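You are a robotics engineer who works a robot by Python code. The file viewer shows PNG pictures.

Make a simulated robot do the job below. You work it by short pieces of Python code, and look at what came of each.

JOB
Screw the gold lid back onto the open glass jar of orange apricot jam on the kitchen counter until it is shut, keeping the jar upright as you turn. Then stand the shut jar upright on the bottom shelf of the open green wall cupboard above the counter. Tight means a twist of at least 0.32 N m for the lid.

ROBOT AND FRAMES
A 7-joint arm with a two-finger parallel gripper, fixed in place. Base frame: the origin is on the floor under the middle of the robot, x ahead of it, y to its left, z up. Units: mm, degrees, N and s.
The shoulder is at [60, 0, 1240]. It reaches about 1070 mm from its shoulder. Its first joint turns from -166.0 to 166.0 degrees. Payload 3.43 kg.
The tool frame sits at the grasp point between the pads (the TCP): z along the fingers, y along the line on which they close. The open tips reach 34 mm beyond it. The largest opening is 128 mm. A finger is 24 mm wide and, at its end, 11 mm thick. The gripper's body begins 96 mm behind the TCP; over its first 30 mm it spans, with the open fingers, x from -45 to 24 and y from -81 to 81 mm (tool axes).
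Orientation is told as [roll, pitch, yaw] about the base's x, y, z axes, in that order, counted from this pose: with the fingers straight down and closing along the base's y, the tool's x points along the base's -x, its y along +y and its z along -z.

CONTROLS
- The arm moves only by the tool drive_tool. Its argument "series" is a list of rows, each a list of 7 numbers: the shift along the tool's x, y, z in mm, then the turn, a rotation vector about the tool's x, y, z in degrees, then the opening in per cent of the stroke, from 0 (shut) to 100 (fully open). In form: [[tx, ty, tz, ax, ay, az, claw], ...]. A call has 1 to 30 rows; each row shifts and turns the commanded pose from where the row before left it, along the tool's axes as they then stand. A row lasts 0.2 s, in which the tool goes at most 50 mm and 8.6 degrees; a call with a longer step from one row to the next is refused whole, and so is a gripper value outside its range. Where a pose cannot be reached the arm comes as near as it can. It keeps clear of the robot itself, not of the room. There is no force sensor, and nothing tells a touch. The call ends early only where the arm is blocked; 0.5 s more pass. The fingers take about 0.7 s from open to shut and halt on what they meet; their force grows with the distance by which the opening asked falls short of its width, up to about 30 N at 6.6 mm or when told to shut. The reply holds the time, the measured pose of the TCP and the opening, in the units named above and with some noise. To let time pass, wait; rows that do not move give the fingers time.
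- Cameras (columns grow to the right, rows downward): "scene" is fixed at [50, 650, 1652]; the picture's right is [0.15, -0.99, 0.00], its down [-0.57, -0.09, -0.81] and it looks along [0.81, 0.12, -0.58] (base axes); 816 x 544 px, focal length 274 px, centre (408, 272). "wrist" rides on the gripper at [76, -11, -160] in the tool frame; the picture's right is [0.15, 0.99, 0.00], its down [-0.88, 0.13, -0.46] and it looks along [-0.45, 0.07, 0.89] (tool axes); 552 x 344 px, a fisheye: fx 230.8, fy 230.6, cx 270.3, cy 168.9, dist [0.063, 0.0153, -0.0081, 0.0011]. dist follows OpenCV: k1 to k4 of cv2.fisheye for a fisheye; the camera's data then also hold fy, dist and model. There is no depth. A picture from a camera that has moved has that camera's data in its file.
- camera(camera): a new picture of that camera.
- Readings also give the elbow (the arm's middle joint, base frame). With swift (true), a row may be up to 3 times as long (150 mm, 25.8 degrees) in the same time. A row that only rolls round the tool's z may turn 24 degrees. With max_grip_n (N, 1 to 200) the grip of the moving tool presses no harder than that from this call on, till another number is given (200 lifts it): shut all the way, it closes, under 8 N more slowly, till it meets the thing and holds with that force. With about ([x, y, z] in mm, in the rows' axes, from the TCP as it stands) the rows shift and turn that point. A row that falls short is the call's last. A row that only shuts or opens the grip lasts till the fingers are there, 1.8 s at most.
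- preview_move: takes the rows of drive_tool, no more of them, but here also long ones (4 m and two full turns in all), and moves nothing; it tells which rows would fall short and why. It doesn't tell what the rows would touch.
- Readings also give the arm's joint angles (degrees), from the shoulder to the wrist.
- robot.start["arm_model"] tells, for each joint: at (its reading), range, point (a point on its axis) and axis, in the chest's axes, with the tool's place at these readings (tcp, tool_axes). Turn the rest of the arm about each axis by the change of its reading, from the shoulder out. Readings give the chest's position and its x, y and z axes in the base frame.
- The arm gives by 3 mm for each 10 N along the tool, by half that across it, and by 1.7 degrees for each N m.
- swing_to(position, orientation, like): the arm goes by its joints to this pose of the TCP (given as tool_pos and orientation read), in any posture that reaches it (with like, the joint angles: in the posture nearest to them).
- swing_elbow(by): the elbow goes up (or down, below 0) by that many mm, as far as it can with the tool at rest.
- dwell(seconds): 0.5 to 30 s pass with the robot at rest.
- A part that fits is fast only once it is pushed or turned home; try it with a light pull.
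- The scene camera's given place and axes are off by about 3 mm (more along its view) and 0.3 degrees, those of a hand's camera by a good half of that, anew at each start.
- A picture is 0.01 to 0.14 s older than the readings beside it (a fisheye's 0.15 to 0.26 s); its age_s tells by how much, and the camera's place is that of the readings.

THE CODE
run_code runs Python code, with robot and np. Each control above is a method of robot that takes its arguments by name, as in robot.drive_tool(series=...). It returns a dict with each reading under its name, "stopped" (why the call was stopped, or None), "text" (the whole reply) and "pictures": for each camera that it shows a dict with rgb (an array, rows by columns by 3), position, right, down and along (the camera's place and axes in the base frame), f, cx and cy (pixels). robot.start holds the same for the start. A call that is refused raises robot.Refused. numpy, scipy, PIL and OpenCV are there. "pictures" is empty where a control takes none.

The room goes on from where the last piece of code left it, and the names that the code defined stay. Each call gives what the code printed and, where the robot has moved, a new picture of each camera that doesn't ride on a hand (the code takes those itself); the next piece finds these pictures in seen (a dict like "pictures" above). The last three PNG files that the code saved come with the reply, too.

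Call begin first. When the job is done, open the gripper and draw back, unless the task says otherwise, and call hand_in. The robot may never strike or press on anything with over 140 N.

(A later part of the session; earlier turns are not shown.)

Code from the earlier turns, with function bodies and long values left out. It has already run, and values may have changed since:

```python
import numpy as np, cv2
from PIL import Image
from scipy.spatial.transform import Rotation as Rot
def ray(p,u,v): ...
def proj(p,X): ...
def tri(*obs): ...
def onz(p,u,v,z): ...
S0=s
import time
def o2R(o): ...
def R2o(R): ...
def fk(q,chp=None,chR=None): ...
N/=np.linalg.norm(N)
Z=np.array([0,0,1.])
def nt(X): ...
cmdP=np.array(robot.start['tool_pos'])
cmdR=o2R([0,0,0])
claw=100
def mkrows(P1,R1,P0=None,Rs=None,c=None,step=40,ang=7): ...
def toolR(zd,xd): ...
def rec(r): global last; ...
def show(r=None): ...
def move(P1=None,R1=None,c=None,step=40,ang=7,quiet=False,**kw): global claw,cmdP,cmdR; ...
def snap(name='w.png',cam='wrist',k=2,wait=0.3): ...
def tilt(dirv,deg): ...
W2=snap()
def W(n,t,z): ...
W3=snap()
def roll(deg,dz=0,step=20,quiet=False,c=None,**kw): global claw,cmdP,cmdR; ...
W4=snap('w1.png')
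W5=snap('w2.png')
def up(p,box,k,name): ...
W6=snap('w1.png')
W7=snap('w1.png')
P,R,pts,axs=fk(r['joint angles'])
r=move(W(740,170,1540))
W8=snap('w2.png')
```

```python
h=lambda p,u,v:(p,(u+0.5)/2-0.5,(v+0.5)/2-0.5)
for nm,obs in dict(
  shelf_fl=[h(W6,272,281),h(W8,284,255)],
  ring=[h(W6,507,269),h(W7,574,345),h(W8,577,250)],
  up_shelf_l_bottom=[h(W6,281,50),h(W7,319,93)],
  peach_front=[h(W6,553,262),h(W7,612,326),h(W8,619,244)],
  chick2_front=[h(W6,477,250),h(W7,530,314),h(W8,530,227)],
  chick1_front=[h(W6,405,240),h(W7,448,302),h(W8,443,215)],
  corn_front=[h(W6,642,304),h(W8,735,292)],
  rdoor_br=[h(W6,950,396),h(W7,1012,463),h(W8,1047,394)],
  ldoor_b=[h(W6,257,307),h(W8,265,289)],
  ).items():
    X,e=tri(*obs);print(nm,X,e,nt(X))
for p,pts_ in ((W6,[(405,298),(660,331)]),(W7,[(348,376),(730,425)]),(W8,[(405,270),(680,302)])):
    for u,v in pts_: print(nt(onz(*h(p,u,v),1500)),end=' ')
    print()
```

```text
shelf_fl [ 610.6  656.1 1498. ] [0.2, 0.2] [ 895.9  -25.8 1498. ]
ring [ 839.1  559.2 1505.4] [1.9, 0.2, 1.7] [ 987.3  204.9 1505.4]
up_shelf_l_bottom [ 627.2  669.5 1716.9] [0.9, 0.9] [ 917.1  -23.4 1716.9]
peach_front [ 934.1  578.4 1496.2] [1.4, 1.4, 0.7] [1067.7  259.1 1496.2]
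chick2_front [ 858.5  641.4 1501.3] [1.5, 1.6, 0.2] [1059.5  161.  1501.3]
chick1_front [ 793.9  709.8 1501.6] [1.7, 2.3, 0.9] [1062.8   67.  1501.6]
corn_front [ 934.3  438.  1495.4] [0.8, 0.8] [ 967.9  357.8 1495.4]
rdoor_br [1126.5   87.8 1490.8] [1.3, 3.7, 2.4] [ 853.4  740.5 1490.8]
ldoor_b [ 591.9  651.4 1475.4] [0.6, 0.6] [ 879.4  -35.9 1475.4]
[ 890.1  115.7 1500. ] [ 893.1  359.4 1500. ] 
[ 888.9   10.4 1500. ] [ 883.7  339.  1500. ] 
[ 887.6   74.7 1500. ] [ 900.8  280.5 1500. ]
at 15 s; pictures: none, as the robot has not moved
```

```python
r=move(W(640,190,1500))
r=move(W(630,190,1320),toolR(tilt(N,45)@(-Z),Z))
Rd=toolR(-Z,N)
print(robot.preview_move(series=mkrows(W(650,183,1100),Rd))['text'])
r=move(W(650,183,1100),Rd);print(r['text'])
L1=snap('w1.png')
```

```text
t 15.8 pos [582.5, 325.1, 1499.6] ori [153.1, 90.0, 18.3] w 127.8 q [26.9, 96.1, -52.4, 124.7, 42.4, -64.7, -120.1] elbow [455.8, -167.8, 1311.3] stop None
  err [-2.1  2.8 -0.4] [ 0.   -0.   -0.21]
t 17.6 pos [576.6, 319.3, 1320.6] ori [-0.3, 45.0, -135.0] w 127.8 q [25.5, 103.1, -61.8, 115.9, 80.3, -79.9, -130.4] elbow [455.3, -150.2, 1357.5] stop None
  err [-1.   4.1  0.6] [ 0.15  0.15 -0.19]
every row is in reach
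t 19.5 pos [588.3, 336.7, 1098.0] ori [0.0, -0.1, -134.4] w 127.8 q [7.8, 97.3, -83.9, 89.9, 96.8, -96.8, -142.7] elbow [493.4, -17.0, 1300.8] stop None
  err [ 1.6  2.3 -2. ] [-0.07  0.07  0.19]
t: 19.5
tool_pos: [588.3, 336.7, 1098.0]
orientation: [0.0, -0.1, -134.4]
gripper_width: 127.8
joint angles: [7.8, 97.3, -83.9, 89.9, 96.8, -96.8, -142.7]
elbow: [493.4, -17.0, 1300.8]
joints allow a turn about the tool's z of: [320.0, -20.0]
chest position: [68.8, -18.3, 1242.6]
chest axes: [[1.0, 0.001, -0.0075], [-0.0009, 0.9999, 0.0144], [0.0075, -0.0144, 0.9999]]
at 19 s; pictures: scene, w1.png
```

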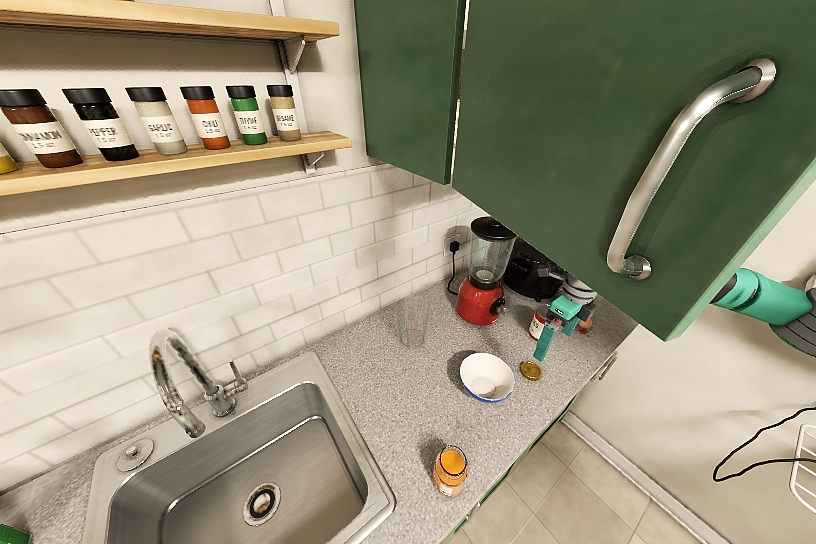

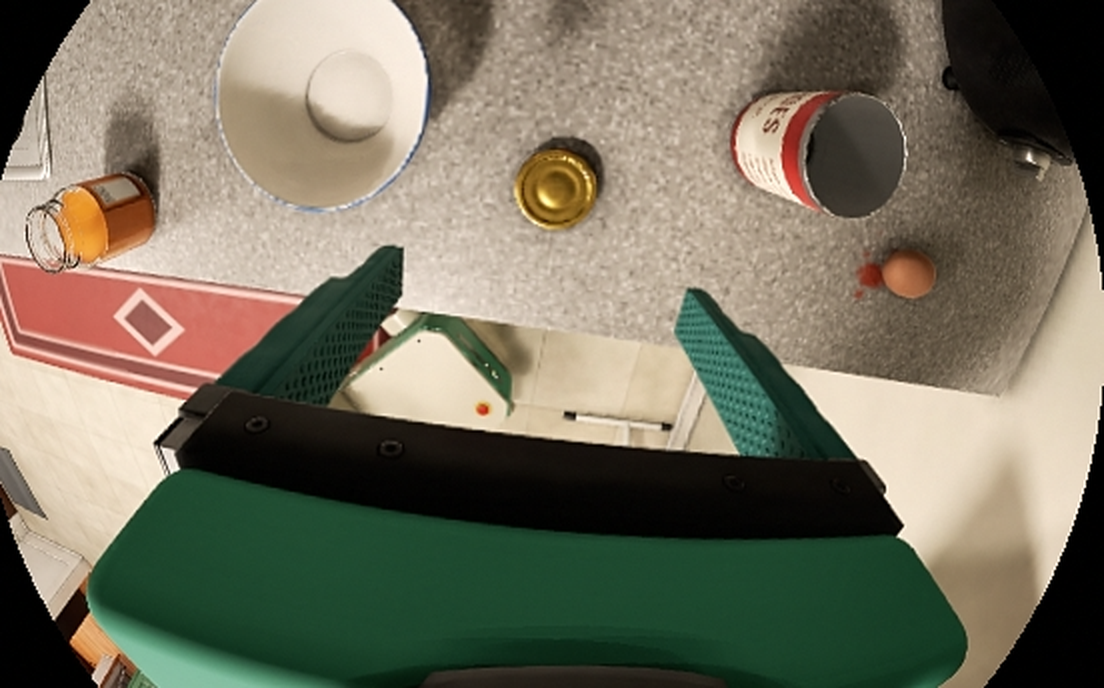

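```python
def crop(p,X,half=50,k=8):
    u,v=proj(p,X)[0];u0=int(round(u))-half;v0=int(round(v))-half
    im=Image.fromarray(p['rgb']).crop((u0,v0,u0+2*half,v0+2*half)).resize((2*half*k,2*half*k),Image.BICUBIC)
    return im,(u0,v0)
def mosaic(ims,name,cols=None):
    cols=cols or len(ims);w,hh=ims[0].size;rows=-(-len(ims)//cols)
    M=Image.new('RGB',(w*cols,hh*rows))
    for i,im in enumerate(ims): M.paste(im,((i%cols)*w,(i//cols)*hh))
    M.save(name)
lid0=np.array([605.5,354,920])
r=move([605.5,354,1010]);time.sleep(0.5)
L2=snap('w1.png')
r=roll(90);L3=snap(None)
r=roll(90);L4=snap(None)
r=roll(90);L5=snap(None)
mosaic([crop(p,lid0,45,6)[0] for p in (L2,L3,L4,L5)],'m.png',2)
```

```text
t 21.2 pos [606.5, 357.1, 1009.1] ori [0.0, 0.2, -134.5] w 127.8 q [5.2, 90.7, -88.7, 86.4, 90.0, -92.0, -144.4] elbow [497.9, -2.1, 1246.1] stop None
  err [ 1.   3.1 -0.9] [ 0.14 -0.14  0.09]
t 23.3 pos [604.2, 356.7, 1008.2] ori [-0.1, 0.0, 135.3] w 127.8 q [5.4, 91.6, -89.8, 86.6, 91.0, -90.9, -54.2] elbow [497.3, 1.2, 1254.9] stop None
  err [-1.3  2.7 -1.8] [ 0.07 -0.07 -0.11]
t 24.9 pos [605.0, 355.6, 1008.1] ori [-0.1, 0.1, 45.4] w 127.8 q [5.4, 92.6, -90.9, 86.6, 92.0, -90.1, 35.7] elbow [494.4, -3.7, 1258.2] stop None
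  err [-0.5  1.6 -1.9] [-0.14 -0.   -0.01]
t 26.4 pos [605.9, 355.9, 1008.7] ori [0.0, 0.2, -44.8] w 127.8 q [5.5, 93.5, -91.9, 86.6, 93.1, -89.0, 125.9] elbow [493.8, -2.8, 1262.2] stop None
  err [ 0.4  1.9 -1.3] [ 0.14  0.14 -0.21]
at 26 s; pictures: scene, w1.png, m.png
```

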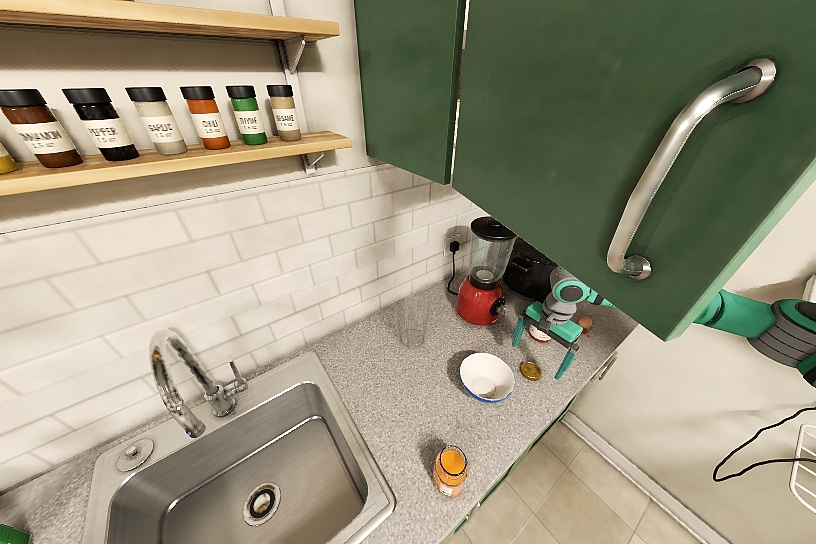

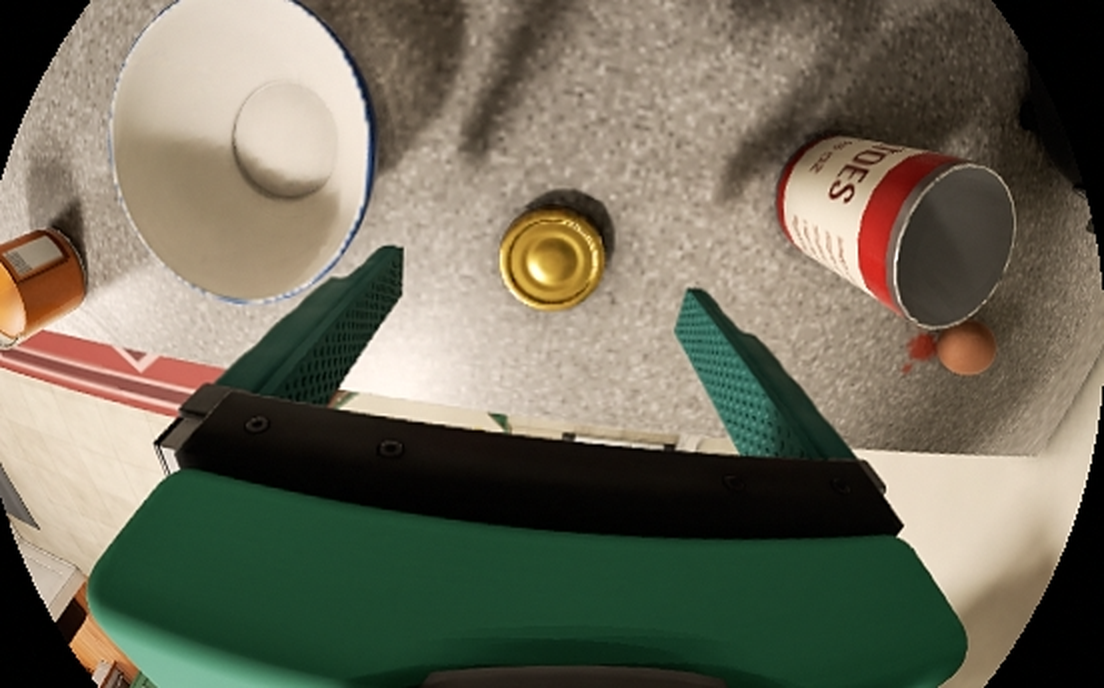

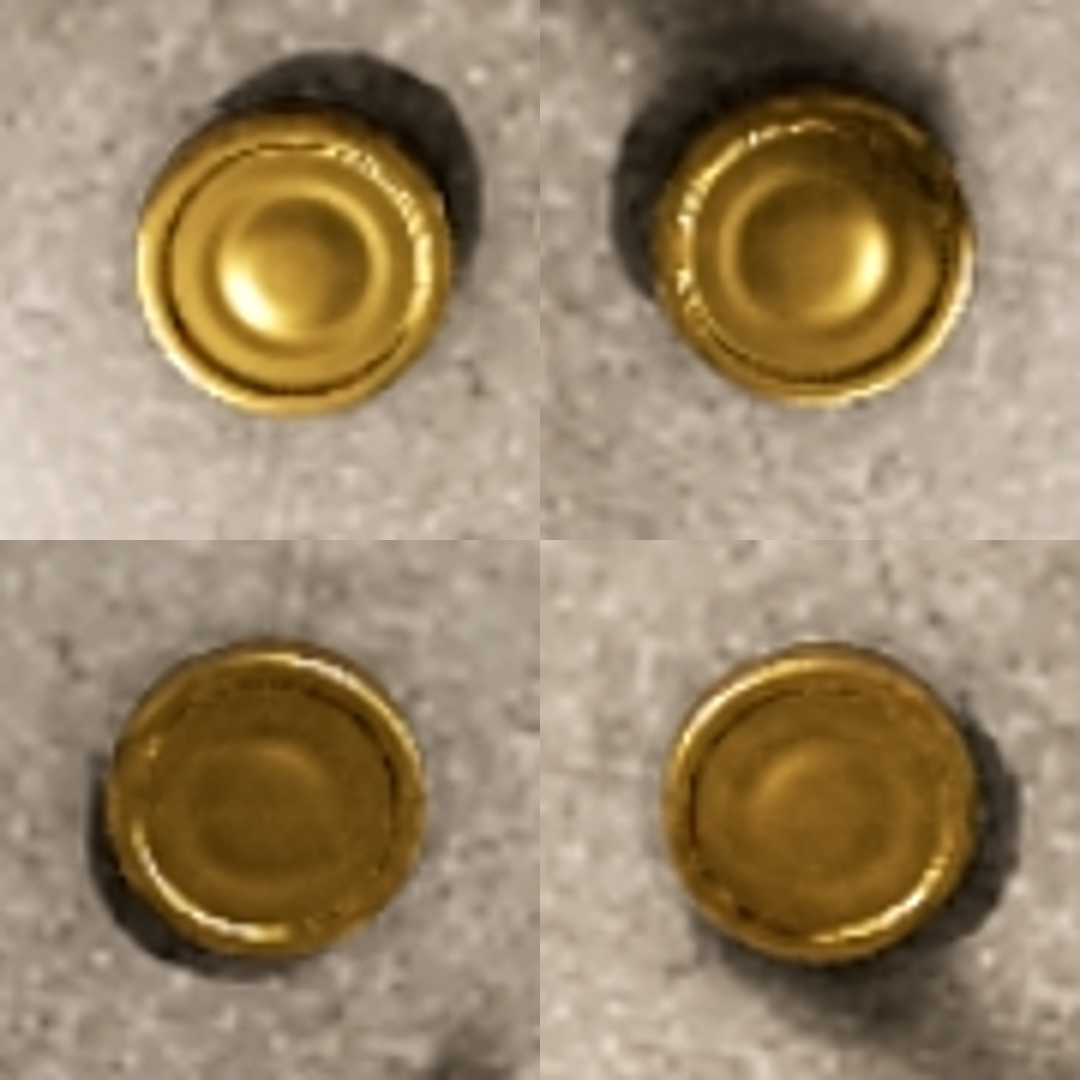

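```python
from scipy.optimize import least_squares
def ortho(p,c,half,z,res=1.0):
    g=np.arange(-half,half,res);xx,yy=np.meshgrid(c[0]+g,c[1]+g)
    X=np.c_[xx.ravel(),yy.ravel(),np.full(xx.size,z)]
    uv=proj(p,X).astype(np.float32).reshape(*xx.shape,2)
    im=cv2.remap(p['rgb'],uv[...,0],uv[...,1],cv2.INTER_CUBIC)
    u,v=uv[...,0],uv[...,1]
    ok=(u>5)&(u<546)&(v>3)&(np.hypot(u-270,v-169)<230)&(v<185+(u-100)*0.11)
    ok&=~((u>100)&(u<210)&(v>118)&(v>118+(195-u)*0.8))&~((u>330)&(u<440)&(v>138)&(v>138+(u-355)*0.9))
    return im,ok,uv
def hp(im):
    g=cv2.cvtColor(im,cv2.COLOR_RGB2GRAY).astype(np.float32);g=np.log(g+10)
    return cv2.GaussianBlur(g,(0,0),0.8)-cv2.GaussianBlur(g,(0,0),5)
def matches(ps,c,half,z,ex,w=16,sr=10,thr=0.6):
    O=[ortho(p,c,half,z) for p in ps];H=[hp(o[0]) for o in O];M=[]
    for i in range(len(ps)):
      for j in range(i+1,len(ps)):
        for y in range(w+sr,2*half-w-sr,18):
          for x in range(w+sr,2*half-w-sr,18):
            X=np.array([c[0]-half+x,c[1]-half+y,z])
            if X@N<590 or any(np.hypot(*(X[:2]-e[:2]))<e[2] for e in ex): continue
            if not(O[i][1][y-w:y+w+1,x-w:x+w+1].all() and O[j][1][y-w:y+w+1,x-w:x+w+1].all()): continue
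            cc=cv2.matchTemplate(H[j][y-w-sr:y+w+sr+1,x-w-sr:x+w+sr+1],H[i][y-w:y+w+1,x-w:x+w+1],cv2.TM_CCOEFF_NORMED)
            _,mx,_,(a,b)=cv2.minMaxLoc(cc)
            if mx<thr or a in(0,2*sr) or b in(0,2*sr): continue
            da=(cc[b,a-1]-cc[b,a+1])/(2*(cc[b,a-1]-2*mx+cc[b,a+1]));db=(cc[b-1,a]-cc[b+1,a])/(2*(cc[b-1,a]-2*mx+cc[b+1,a]))
            X2=X+[a+da-sr,b+db-sr,0]
            M.append((i,j,proj(ps[i],X)[0],proj(ps[j],X2)[0],X2-X))
    return M
Ls=[L1,L2,L3,L4,L5]
ex=[np.array([605,354,58]),np.array([527,500,125]),np.array([770,290,80])]
M=matches(Ls,lid0,200,910,ex)
print(len(M))
for i in range(5):
  for j in range(i+1,5):
    d=np.array([m[4] for m in M if m[0]==i and m[1]==j])
    if len(d): print(i,j,len(d),d.mean(0).round(2),d.std(0).round(2))
```

```text
301
0 1 49 [-1.48  1.13  0.  ] [0.7  0.57 0.  ]
0 2 40 [-2.23 -0.58  0.  ] [0.44 0.45 0.  ]
0 3 46 [-5.8  0.7  0. ] [0.61 0.42 0.  ]
0 4 20 [-5.52  4.48  0.  ] [1.31 1.63 0.  ]
1 2 29 [-0.78 -1.55  0.  ] [0.3  0.26 0.  ]
1 3 28 [-3.99 -0.22  0.  ] [0.58 0.78 0.  ]
1 4 14 [-3.3   2.52  0.  ] [1.23 1.35 0.  ]
2 3 28 [-3.33  1.48  0.  ] [0.4 0.3 0. ]
2 4 31 [-1.77  2.95  0.  ] [2.09 2.12 0.  ]
3 4 16 [1.04 5.03 0.  ] [1.47 1.76 0.  ]
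at 26 s; pictures: none, as the robot has not moved
```

```python
def corr(p,x,e=None):
    Rc=np.c_[p['right'],p['down'],p['along']];U,_,Vt=np.linalg.svd(Rc);Rc=U@Vt
    pos=np.array(p['position'])+Rc@x[:3];Rn=Rc@Rot.from_rotvec(np.radians(x[3:6])).as_matrix()
    if e is not None: pos=pos+e[:3];Rn=Rot.from_rotvec(np.radians(e[3:6])).as_matrix()@Rn
    q=dict(p);q.update(position=pos,right=Rn[:,0],down=Rn[:,1],along=Rn[:,2]);return q
def rays(p,uv):
    xd=(uv[:,0]-p['cx'])/p['f'];yd=(uv[:,1]-p['cy'])/p['fy'];td=np.hypot(xd,yd);th=td.copy();k=p['dist']
    for _ in range(8):
        th-=(th*(1+k[0]*th**2+k[1]*th**4+k[2]*th**6+k[3]*th**8)-td)/(1+3*k[0]*th**2+5*k[1]*th**4+7*k[2]*th**6+9*k[3]*th**8)
    s=np.sin(th)/np.maximum(td,1e-9)
    return np.c_[xd*s,yd*s,np.cos(th)]@np.array([p['right'],p['down'],p['along']])
def onzs(p,uv,z):
    d=rays(p,uv);return p['position']+d*((z-p['position'][2])/d[:,2])[:,None]
def BA(ps,M,z0=910):
    G={}
    for m in M: G.setdefault((m[0],m[1]),[]).append(np.r_[m[2],m[3]])
    G={k:np.array(v) for k,v in G.items()}
    def f(x):
        q=[corr(p,x[:6],x[7+6*i:13+6*i]) for i,p in enumerate(ps)];res=[]
        for (i,j),a in G.items(): res.append(((onzs(q[i],a[:,:2],x[6])-onzs(q[j],a[:,2:],x[6]))[:,:2]/0.3).ravel())
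        e=x[7:].reshape(-1,6)
        return np.concatenate(res+[x[:3]/1.5,x[3:6]/0.17,(e[:,:3]/0.4).ravel(),(e[:,3:]/0.1).ravel()])
    x0=np.zeros(7+6*len(ps));x0[6]=z0
    s=least_squares(f,x0,loss='soft_l1',f_scale=2)
    cov=np.linalg.inv(s.jac.T@s.jac)
    print('cam',s.x[:6].round(2),'z',s.x[6].round(2),'sd',np.sqrt(np.diag(cov))[:7].round(2),'rms',np.sqrt(np.mean(s.fun**2)).round(2))
    print(s.x[7:].reshape(-1,6).round(2))
    return s.x
xb=BA(Ls,M)
```

```text
cam [-1.56  2.75  1.09 -0.17 -0.04 -0.04] z 918.26 sd [0.34 0.94 1.56 0.06 0.09 0.15 2.41] rms 0.76
[[-0.4   0.66 -0.01  0.29 -0.02 -0.07]
 [ 0.5   0.12 -0.75 -0.04 -0.01  0.11]
 [-0.09 -0.47 -0.29 -0.02  0.17 -0.05]
 [-0.08  0.65  0.17 -0.01 -0.02 -0.34]
 [ 0.1  -1.7   1.19 -0.08 -0.04  1.39]]
at 26 s; pictures: none, as the robot has not moved
```

```python
def snap(name='w.png',cam='wrist',k=2,wait=0.5):
    if wait: rec(robot.dwell(seconds=wait))
    r=robot.camera(camera=cam);p=r['pictures'][cam];p['rd']=last
    if name: Image.fromarray(p['rgb']).resize((p['rgb'].shape[1]*k,p['rgb'].shape[0]*k),Image.LANCZOS).save(name)
    return p
K=[snap(None)]
move([605.5,354,985],quiet=True);K.append(snap(None))
roll(-90,quiet=True);K.append(snap(None))
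move(W(630,183,1050),quiet=True);K.append(snap(None))
roll(-90,quiet=True);K.append(snap(None))
move([605.5,354,1000],quiet=True);K.append(snap(None))
roll(-90,quiet=True);K.append(snap(None))
move(W(640,170,1010),toolR(tilt(N,45)@(-Z),Z));K.append(snap('w1.png'))
move(W(620,170,985),toolR(tilt(N,62)@(-Z),Z));K.append(snap('w2.png'))
```

```text
t 39.2 pos [569.5, 338.0, 1008.5] ori [-0.2, 45.2, -134.9] w 127.8 q [26.9, 79.7, -92.2, 126.6, 42.2, -69.6, -120.3] elbow [460.8, -157.7, 1159.5] stop None
  err [-0.9  1.6 -1.5] [ 0.24 -0.04 -0.16]
t 40.8 pos [554.7, 324.9, 984.9] ori [0.4, 61.8, -134.4] w 127.8 q [36.2, 66.9, -100.8, 133.1, 14.1, -62.6, -118.8] elbow [403.1, -201.4, 1062.1] stop None
  err [-1.7  2.8 -0.1] [-0.27  0.01 -0.16]
at 41 s; pictures: scene, w1.png, w2.png
```

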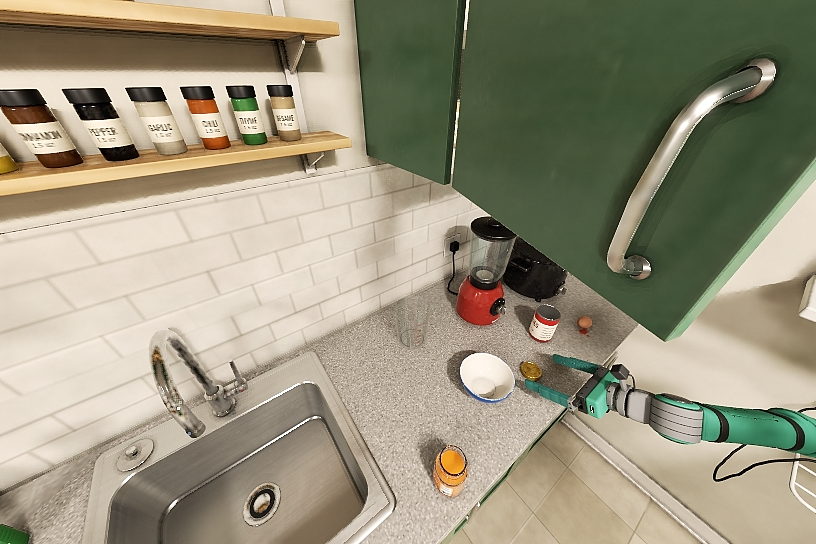

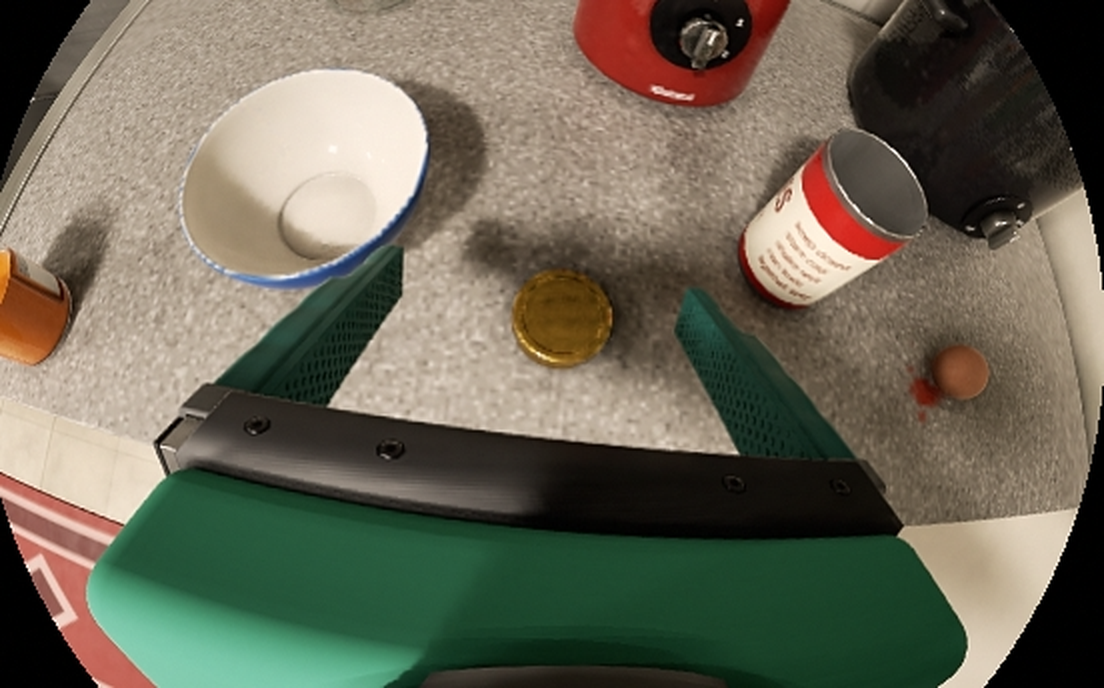

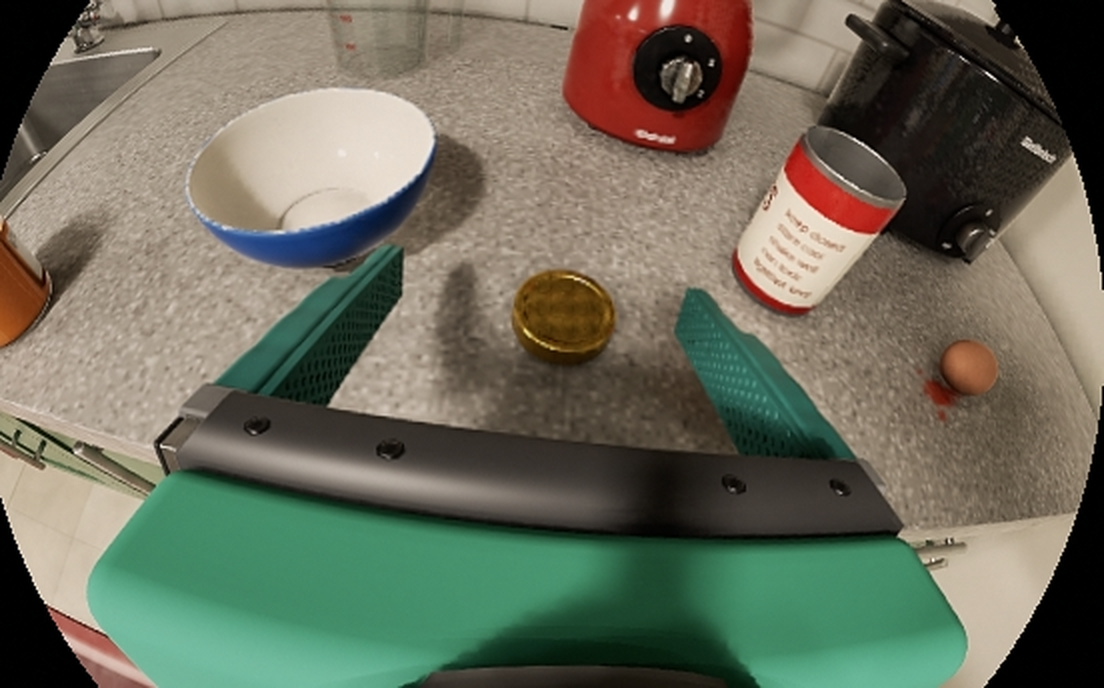

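```python
MK=matches(K,lid0,200,913,ex,sr=12)
print(len(MK))
xb=BA(K,MK,913)
XC=xb[:6].copy();ZC=xb[6]
Kc=[corr(p,XC,xb[7+6*i:13+6*i]) for i,p in enumerate(K)]
def goldmask(p):
    hsv=cv2.cvtColor(p['rgb'],cv2.COLOR_RGB2HSV)
    return hsv
def outline(p,X,rad=45,sthr=130):
    hsv=cv2.cvtColor(cv2.resize(p['rgb'],None,fx=4,fy=4,interpolation=cv2.INTER_CUBIC),cv2.COLOR_RGB2HSV)
    m=((hsv[...,1]>sthr)&(hsv[...,0]>12)&(hsv[...,0]<32)).astype(np.uint8)
    u,v=proj(p,X)[0]*4;yy,xx=np.mgrid[:m.shape[0],:m.shape[1]];m[np.hypot(xx-u,yy-v)>rad*4]=0
    m=cv2.morphologyEx(m,cv2.MORPH_OPEN,np.ones((5,5),np.uint8))
    cs,_=cv2.findContours(m,cv2.RETR_EXTERNAL,cv2.CHAIN_APPROX_NONE);c=max(cs,key=cv2.contourArea)
    hull=cv2.convexHull(c)[:,0].astype(float)
    return (hull+0.5)/4-0.5
ang=np.linspace(0,2*np.pi,120,endpoint=False)
def circ(c,r,z): return np.c_[c[0]+r*np.cos(ang),c[1]+r*np.sin(ang),np.full(len(ang),z)]
dirs=np.c_[np.cos(ang[::5]),np.sin(ang[::5])]
OL=[outline(p,lid0) for p in Kc]
def f(x):
    res=[]
    for p,o in zip(Kc,OL):
        uv=proj(p,np.r_[circ(x[:2],x[2],x[3]),circ(x[:2],x[2],x[4])])
        res.append((uv@dirs.T).max(0)-(o@dirs.T).max(0))
    return np.concatenate(res)
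sl=least_squares(f,[605,354,29,ZC,ZC+12],loss='soft_l1',f_scale=0.4);print(sl.x.round(2),np.std(sl.fun))
def over(p,X,curves,half=45,k=6):
    im,(u0,v0)=crop(p,X,half,k);a=np.array(im)
    for cv_,col in curves:
        uv=(proj(p,cv_)-[u0,v0]+0.5)*k-0.5
        for q in uv: cv2.circle(a,(int(round(q[0])),int(round(q[1]))),1,col,-1)
    return Image.fromarray(a)
x=sl.x
mosaic([over(p,lid0,[(circ(x[:2],x[2],x[3]),(255,0,0)),(circ(x[:2],x[2],x[4]),(0,0,255))],38,5) for p in Kc],'m.png',3)
```

```text
1041
cam [-0.22  1.72  2.13 -0.19 -0.08  0.08] z 911.15 sd [0.19 0.25 1.12 0.04 0.04 0.07 0.55] rms 0.54
[[-0.66 -0.16 -0.01 -0.1  -0.05 -0.09]
 [-0.09  0.64  0.67  0.    0.16  0.17]
 [ 0.76 -0.41 -0.35 -0.03 -0.05 -0.04]
 [-0.39  0.3   0.55  0.06  0.02 -0.06]
 [ 0.29  1.03 -0.18 -0.07 -0.05  0.07]
 [-0.23 -0.17 -0.7   0.08  0.06 -0.01]
 [-0.15 -0.47  0.12 -0.12  0.07  0.06]
 [ 0.52 -1.23  0.17  0.07 -0.07 -0.09]
 [ 0.05  0.39 -0.24  0.05 -0.   -0.05]]
[609.63 352.93  30.28 909.34 921.65] 0.7877474363985661
at 41 s; pictures: m.png
```

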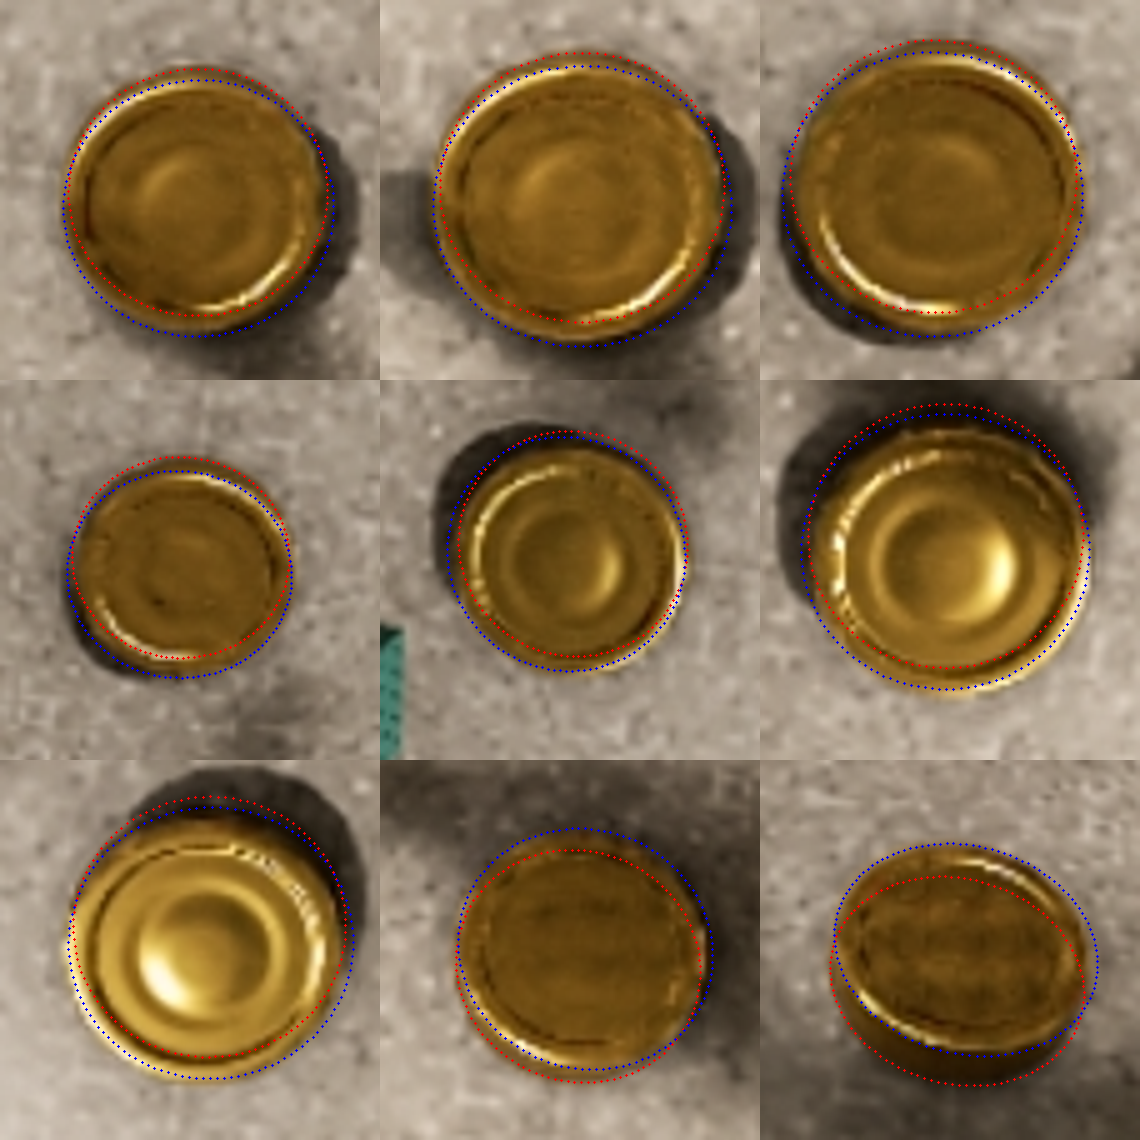

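```python
move(W(530,120,1040),quiet=True)
Rj=toolR(tilt(N,62)@(-Z),Z)
print(robot.preview_move(series=mkrows(W(540,-213,1020),Rj))['text'])
r=move(W(540,-60,1030),Rj)
r=move(W(540,-213,1020),Rj)
J=[snap('w1.png')]
```

```text
t: 42.2
tool_pos: [478.2, 304.6, 1025.5]
orientation: [0.0, 61.8, -134.5]
gripper_width: 127.8
joint angles: [36.9, 68.1, -100.4, 146.4, 13.8, -74.5, -115.1]
elbow: [403.6, -206.1, 1071.7]
out of reach, approached as far as the arm can: row 3 (row 3: joint 4 at its end (1 is at the shoulder); short by 28.0 mm and 0.0 degrees)
joints allow a turn about the tool's z of: [350.0, -120.0]
chest position: [69.4, -18.3, 1242.1]
chest axes: [[1.0, 0.0003, -0.0075], [-0.0002, 0.9999, 0.0143], [0.0075, -0.0143, 0.9999]]
would fall short: row 1, 2, 3 (row 1: joint 4 at its end (1 is at the shoulder); short by 25.0 mm and 0.0 degrees; another posture of the arm reaches the last pose)
t 43.0 pos [473.3, 312.6, 1023.9] ori [0.1, 61.8, -134.6] w 127.8 q [35.0, 66.8, -100.2, 146.3, 12.9, -76.5, -115.1] elbow [405.7, -194.4, 1059.4] stop None
  err [ 136.9 -114.1   -6.1] [-0.18  0.11 -0.09]
t: 43.0
tool_pos: [473.3, 312.6, 1023.9]
orientation: [0.1, 61.8, -134.6]
gripper_width: 127.8
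joint angles: [35.0, 66.8, -100.2, 146.3, 12.9, -76.5, -115.1]
elbow: [405.7, -194.4, 1059.4]
out of reach, approached as far as the arm can: row 1 (row 1: joint 4 at its end (1 is at the shoulder); short by 24.0 mm and 0.0 degrees)
joints allow a turn about the tool's z of: [350.0, -120.0]
chest position: [69.1, -18.6, 1242.2]
chest axes: [[1.0, -0.0018, -0.0074], [0.0019, 0.9999, 0.0143], [0.0074, -0.0143, 0.9999]]
t 43.7 pos [468.3, 319.8, 1022.4] ori [0.0, 61.8, -134.5] w 127.8 q [33.4, 66.3, -100.2, 146.3, 12.2, -77.8, -114.6] elbow [409.5, -183.8, 1058.6] stop None
  err [ 240.8 -214.3    2.4] [-0.14  0.14  0.09]
t: 43.7
tool_pos: [468.3, 319.8, 1022.4]
orientation: [0.0, 61.8, -134.5]
gripper_width: 127.8
joint angles: [33.4, 66.3, -100.2, 146.3, 12.2, -77.8, -114.6]
elbow: [409.5, -183.8, 1058.6]
out of reach, approached as far as the arm can: row 1 (row 1: joint 4 at its end (1 is at the shoulder); short by 29.0 mm and 0.0 degrees)
joints allow a turn about the tool's z of: [350.0, -120.0]
chest position: [69.5, -18.3, 1242.5]
chest axes: [[1.0, -0.0003, -0.0074], [0.0004, 0.9999, 0.0143], [0.0074, -0.0143, 0.9999]]
at 44 s; pictures: scene, w1.png
```

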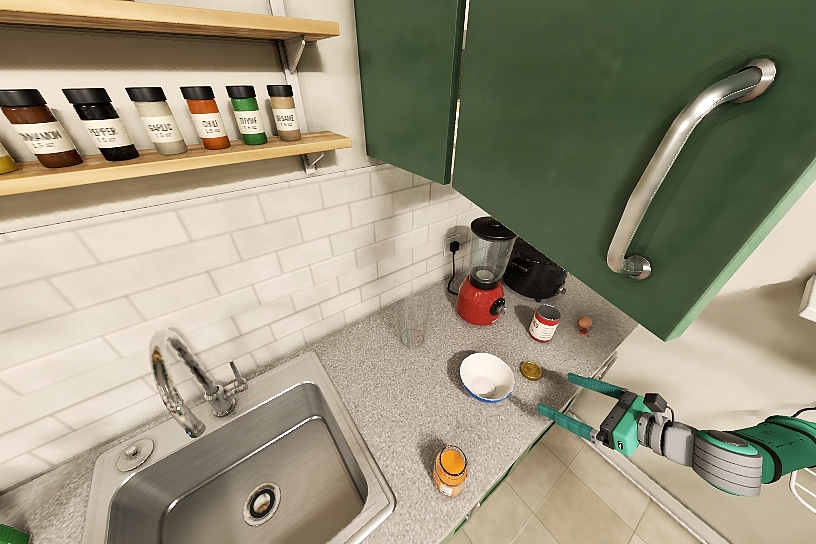

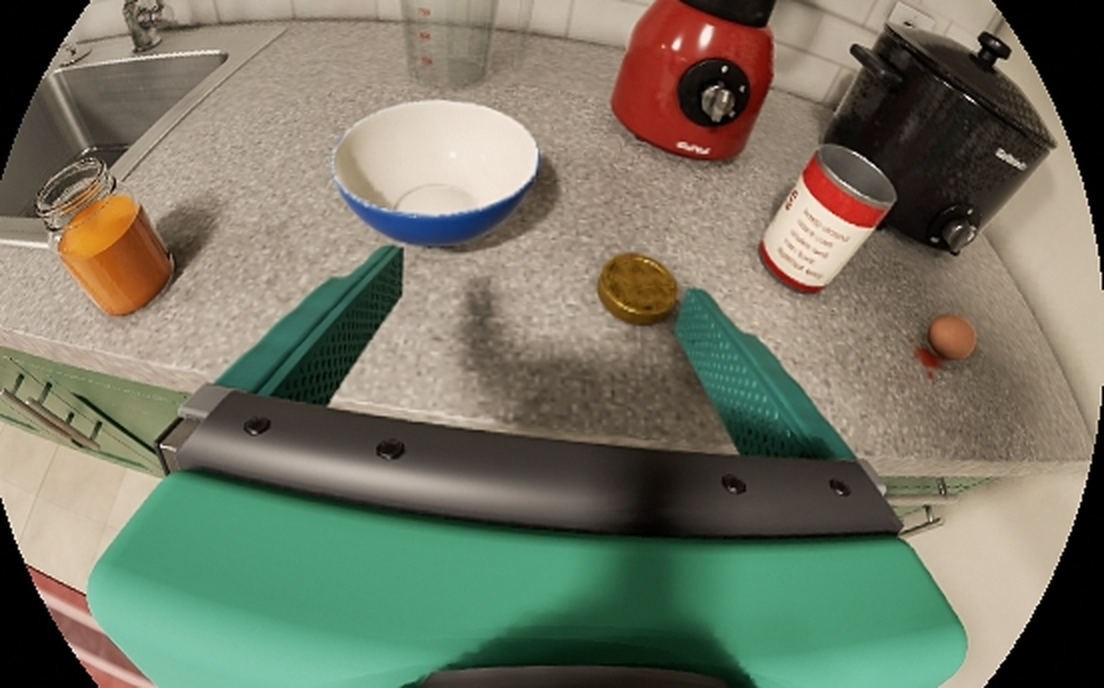

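```python
def resync():
    global cmdP,cmdR
    cmdP=np.array(last['tool_pos']);cmdR=o2R(last['orientation'])
def err(r=None):
    r=last if r is None else r
    return (np.array(r['tool_pos'])-cmdP).round(1),np.degrees(Rot.from_matrix(o2R(r['orientation'])@cmdR.T).as_rotvec()).round(2)
def run(rows,P1,R1,quiet=False,pre=True,**kw):
    global cmdP,cmdR
    for i in range(0,len(rows),30):
        if pre:
            t=robot.preview_move(series=rows[i:i+30])['text']
            if 'every row is in reach' not in t:
                if i: resync()
                raise Exception('preview: '+t)
        r=robot.drive_tool(series=rows[i:i+30],**kw);rec(r)
        if r['stopped'] or 'out of reach' in r['text']:
            resync();raise Exception(r['text'])
    cmdP=P1;cmdR=R1
    if not quiet: show(r);print('  err',*err(r))
    return r
def move(P1=None,R1=None,c=None,step=40,ang=7,**kw):
    global claw
    P1=cmdP.copy() if P1 is None else np.array(P1,float);R1=cmdR.copy() if R1 is None else R1
    if c is not None: claw=c
    return run(mkrows(P1,R1,step=step,ang=ang),P1,R1,**kw)
def roll(deg,dz=0,step=20,c=None,**kw):
    global claw
    if c is not None: claw=c
    if dz!=0: step=min(step,8)
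    n=int(np.ceil(abs(deg)/step))
    return run([[0,0,dz/n,0,0,deg/n,claw]]*n,cmdP+cmdR[:,2]*dz,cmdR@Rot.from_rotvec([0,0,np.radians(deg)]).as_matrix(),**kw)
resync();cmdR=Rj
print(nt(cmdP))
J0=corr(J[0],XC)
X,e=tri((S0,452.5,460.5),h(J0,72,186));print(X,e,nt(X))
r=move(W(600,60,1060),toolR(tilt(N,35)@(-Z),Z))
r=move(W(560,-200,1090))
J.append(snap('w1.png'))
```

```text
[ 554.8  105.2 1022.1]
[ 294.4  594.5 1008.6] [1.1, 1.1] [ 630.  -207.8 1008.6]
t 46.3 pos [467.0, 385.9, 1059.3] ori [0.0, 35.1, -134.6] w 127.8 q [12.3, 80.6, -80.9, 129.9, 55.4, -91.0, -113.1] elbow [488.6, -49.6, 1177.7] stop None
  err [ 3.   0.8 -0.7] [ 0.07 -0.07 -0.01]
t 48.3 pos [252.5, 537.9, 1088.8] ori [0.0, 35.0, -134.6] w 127.8 q [-23.4, 93.3, -85.3, 123.1, 61.1, -98.8, -82.3] elbow [442.1, 208.7, 1268.6] stop None
  err [ 1.7 -1.3 -1.2] [ 0.   -0.   -0.01]
at 49 s; pictures: scene, w1.png
```

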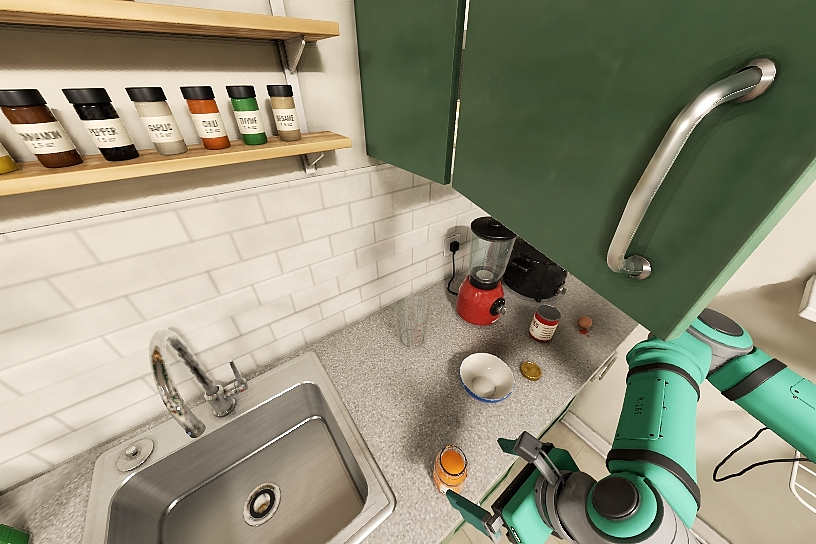

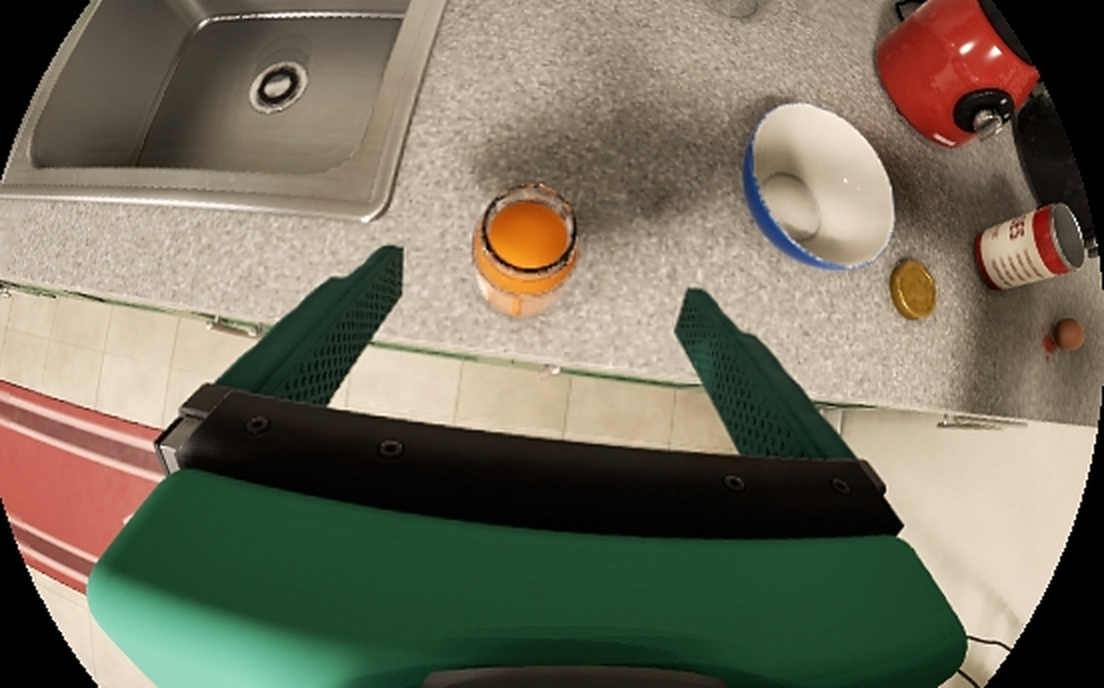

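```python
r=move(W(550,-208,1000),toolR(tilt(N,70)@(-Z),Z))
J.append(snap('w1.png'))
up(J[-1],(200,20,340,220),6,'z.png')
```

```text
t 50.7 pos [239.9, 536.4, 1000.7] ori [-0.2, 70.0, -134.6] w 127.8 q [-31.7, 88.2, -115.5, 131.0, 11.9, -110.6, -61.8] elbow [410.2, 257.9, 1208.2] stop None
  err [ 1.9 -1.3  0.7] [0.05 0.05 0.18]
at 51 s; pictures: scene, w1.png, z.png
```

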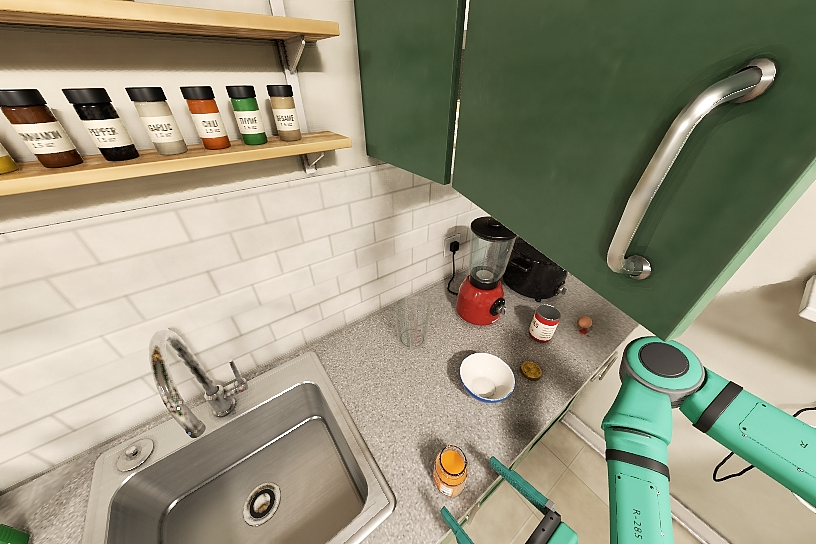

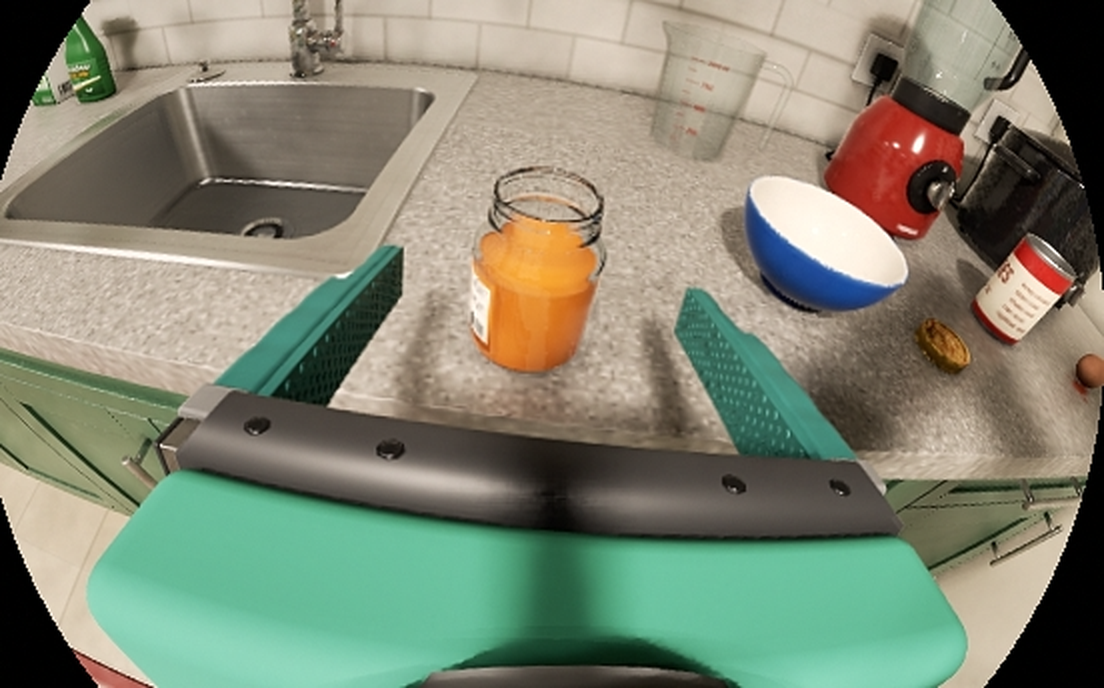

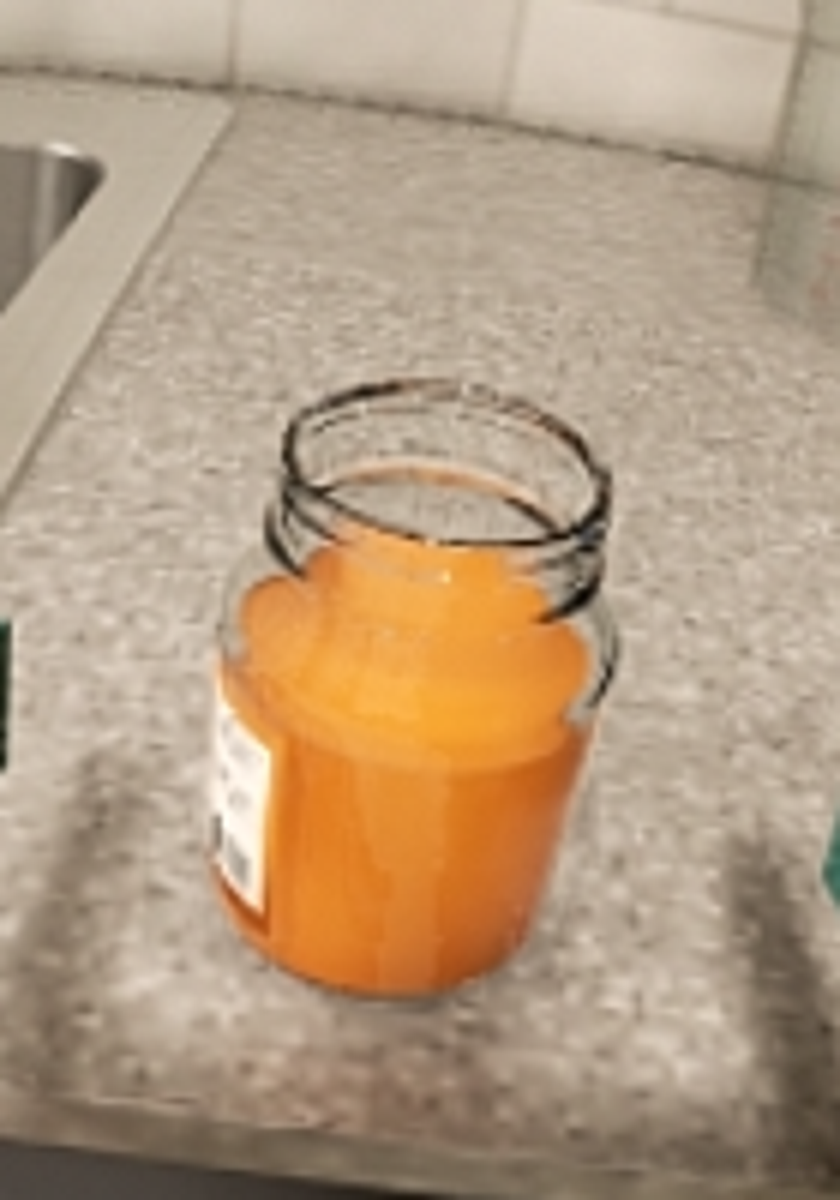

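```python
jar0=np.array([294.4,594.5,1012])
r=move(W(560,-208,1080),toolR(tilt(N,40)@(-Z),Z))
r=move([294.4,594.5,1085],Rd);print(r['text'])
J.append(snap('w1.png'))
P,R,pts,axs=fk(r['joint angles']);print([nt(x) for x in pts])
```

```text
t 53.3 pos [247.6, 542.6, 1081.2] ori [0.3, 39.9, -134.5] w 127.8 q [-24.6, 93.4, -88.5, 125.1, 55.2, -99.3, -79.0] elbow [437.5, 219.3, 1266.0] stop None
  err [ 2.5 -2.2  1.2] [-0.23 -0.09 -0.1 ]
t 55.0 pos [296.3, 592.7, 1084.4] ori [-0.2, -0.3, -134.5] w 127.8 q [-30.4, 90.4, -78.7, 85.2, 89.7, -102.2, -109.8] elbow [415.7, 253.5, 1251.2] stop None
  err [ 1.9 -1.8 -0.6] [-0.07  0.35  0.09]
t: 55.0
tool_pos: [296.3, 592.7, 1084.4]
orientation: [-0.2, -0.3, -134.5]
gripper_width: 127.8
joint angles: [-30.4, 90.4, -78.7, 85.2, 89.7, -102.2, -109.8]
elbow: [415.7, 253.5, 1251.2]
joints allow a turn about the tool's z of: [280.0, -60.0]
chest position: [70.1, -18.1, 1242.9]
chest axes: [[1.0, 0.0, -0.0075], [0.0001, 0.9999, 0.0142], [0.0074, -0.0142, 0.9999]]
[array([  42.4,   42.4, 1340.4]), array([  42.3,   42.5, 1240.4]), array([ 168.3,   76.2, 1241.4]), array([ 472.3,  116.7, 1251.5]), array([ 551.6,   16.7, 1275.2]), array([ 638.8, -225.1, 1326.5]), array([ 638.2, -224.2, 1256.5])]
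at 55 s; pictures: scene, w1.png
```

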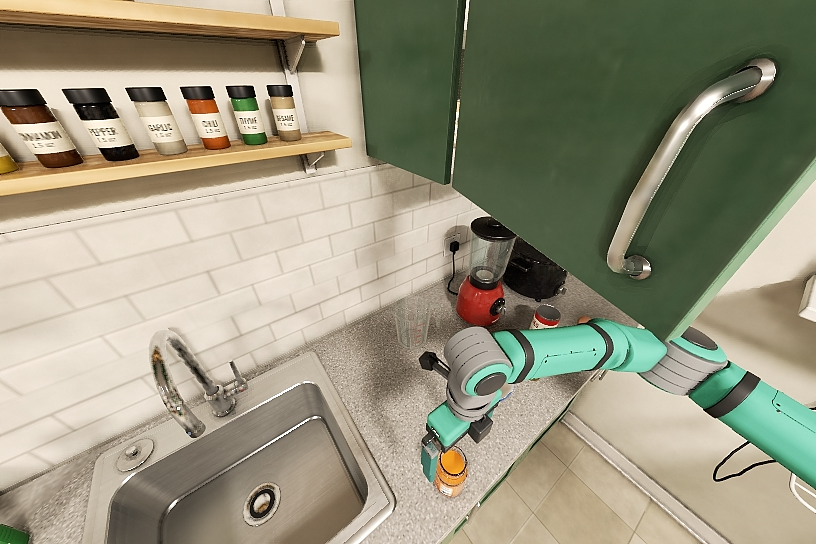

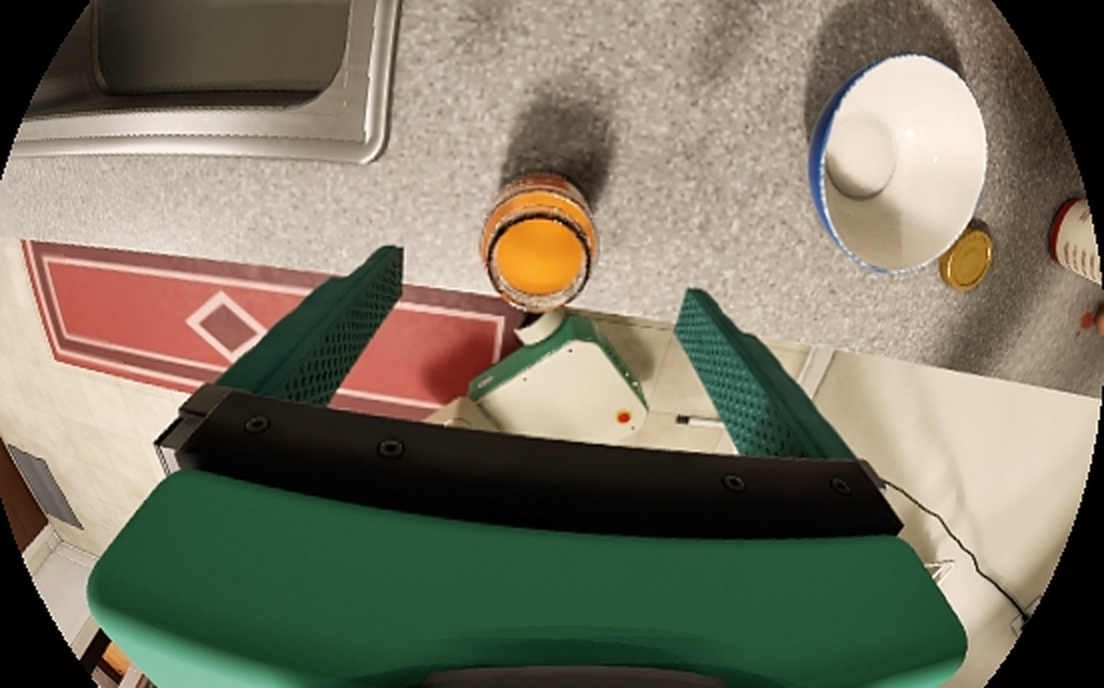

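```python
move([294.4,594.5,1065],quiet=True);J.append(snap(None))
for i in range(3):
    roll(85);J.append(snap(None))
Jc=[corr(p,XC) for p in J]
mosaic([over(p,jar0,[(circ(jar0,27,1012),(0,0,255))],42,6) for p in Jc[2:]],'m.png',3)
```

```text
t 58.1 pos [295.8, 593.4, 1064.4] ori [0.2, -0.1, 140.2] w 127.8 q [-30.1, 89.0, -79.8, 85.8, 88.4, -101.1, -24.5] elbow [416.2, 251.1, 1239.8] stop None
  err [ 1.4 -1.1 -0.6] [-0.09  0.2  -0.21]
t 60.2 pos [295.4, 593.9, 1064.6] ori [0.0, 0.2, 55.4] w 127.8 q [-30.2, 89.9, -80.8, 85.6, 89.3, -100.3, 60.3] elbow [413.3, 254.1, 1248.2] stop None
  err [ 1.  -0.6 -0.4] [-0.16  0.11 -0.01]
t 62.0 pos [297.3, 592.0, 1064.9] ori [0.0, 0.1, -29.6] w 127.8 q [-29.8, 90.4, -81.3, 86.1, 89.8, -99.5, 145.5] elbow [419.1, 250.7, 1247.4] stop None
  err [ 2.9 -2.5 -0.1] [ 0.05  0.09 -0.01]
at 63 s; pictures: scene, m.png
```

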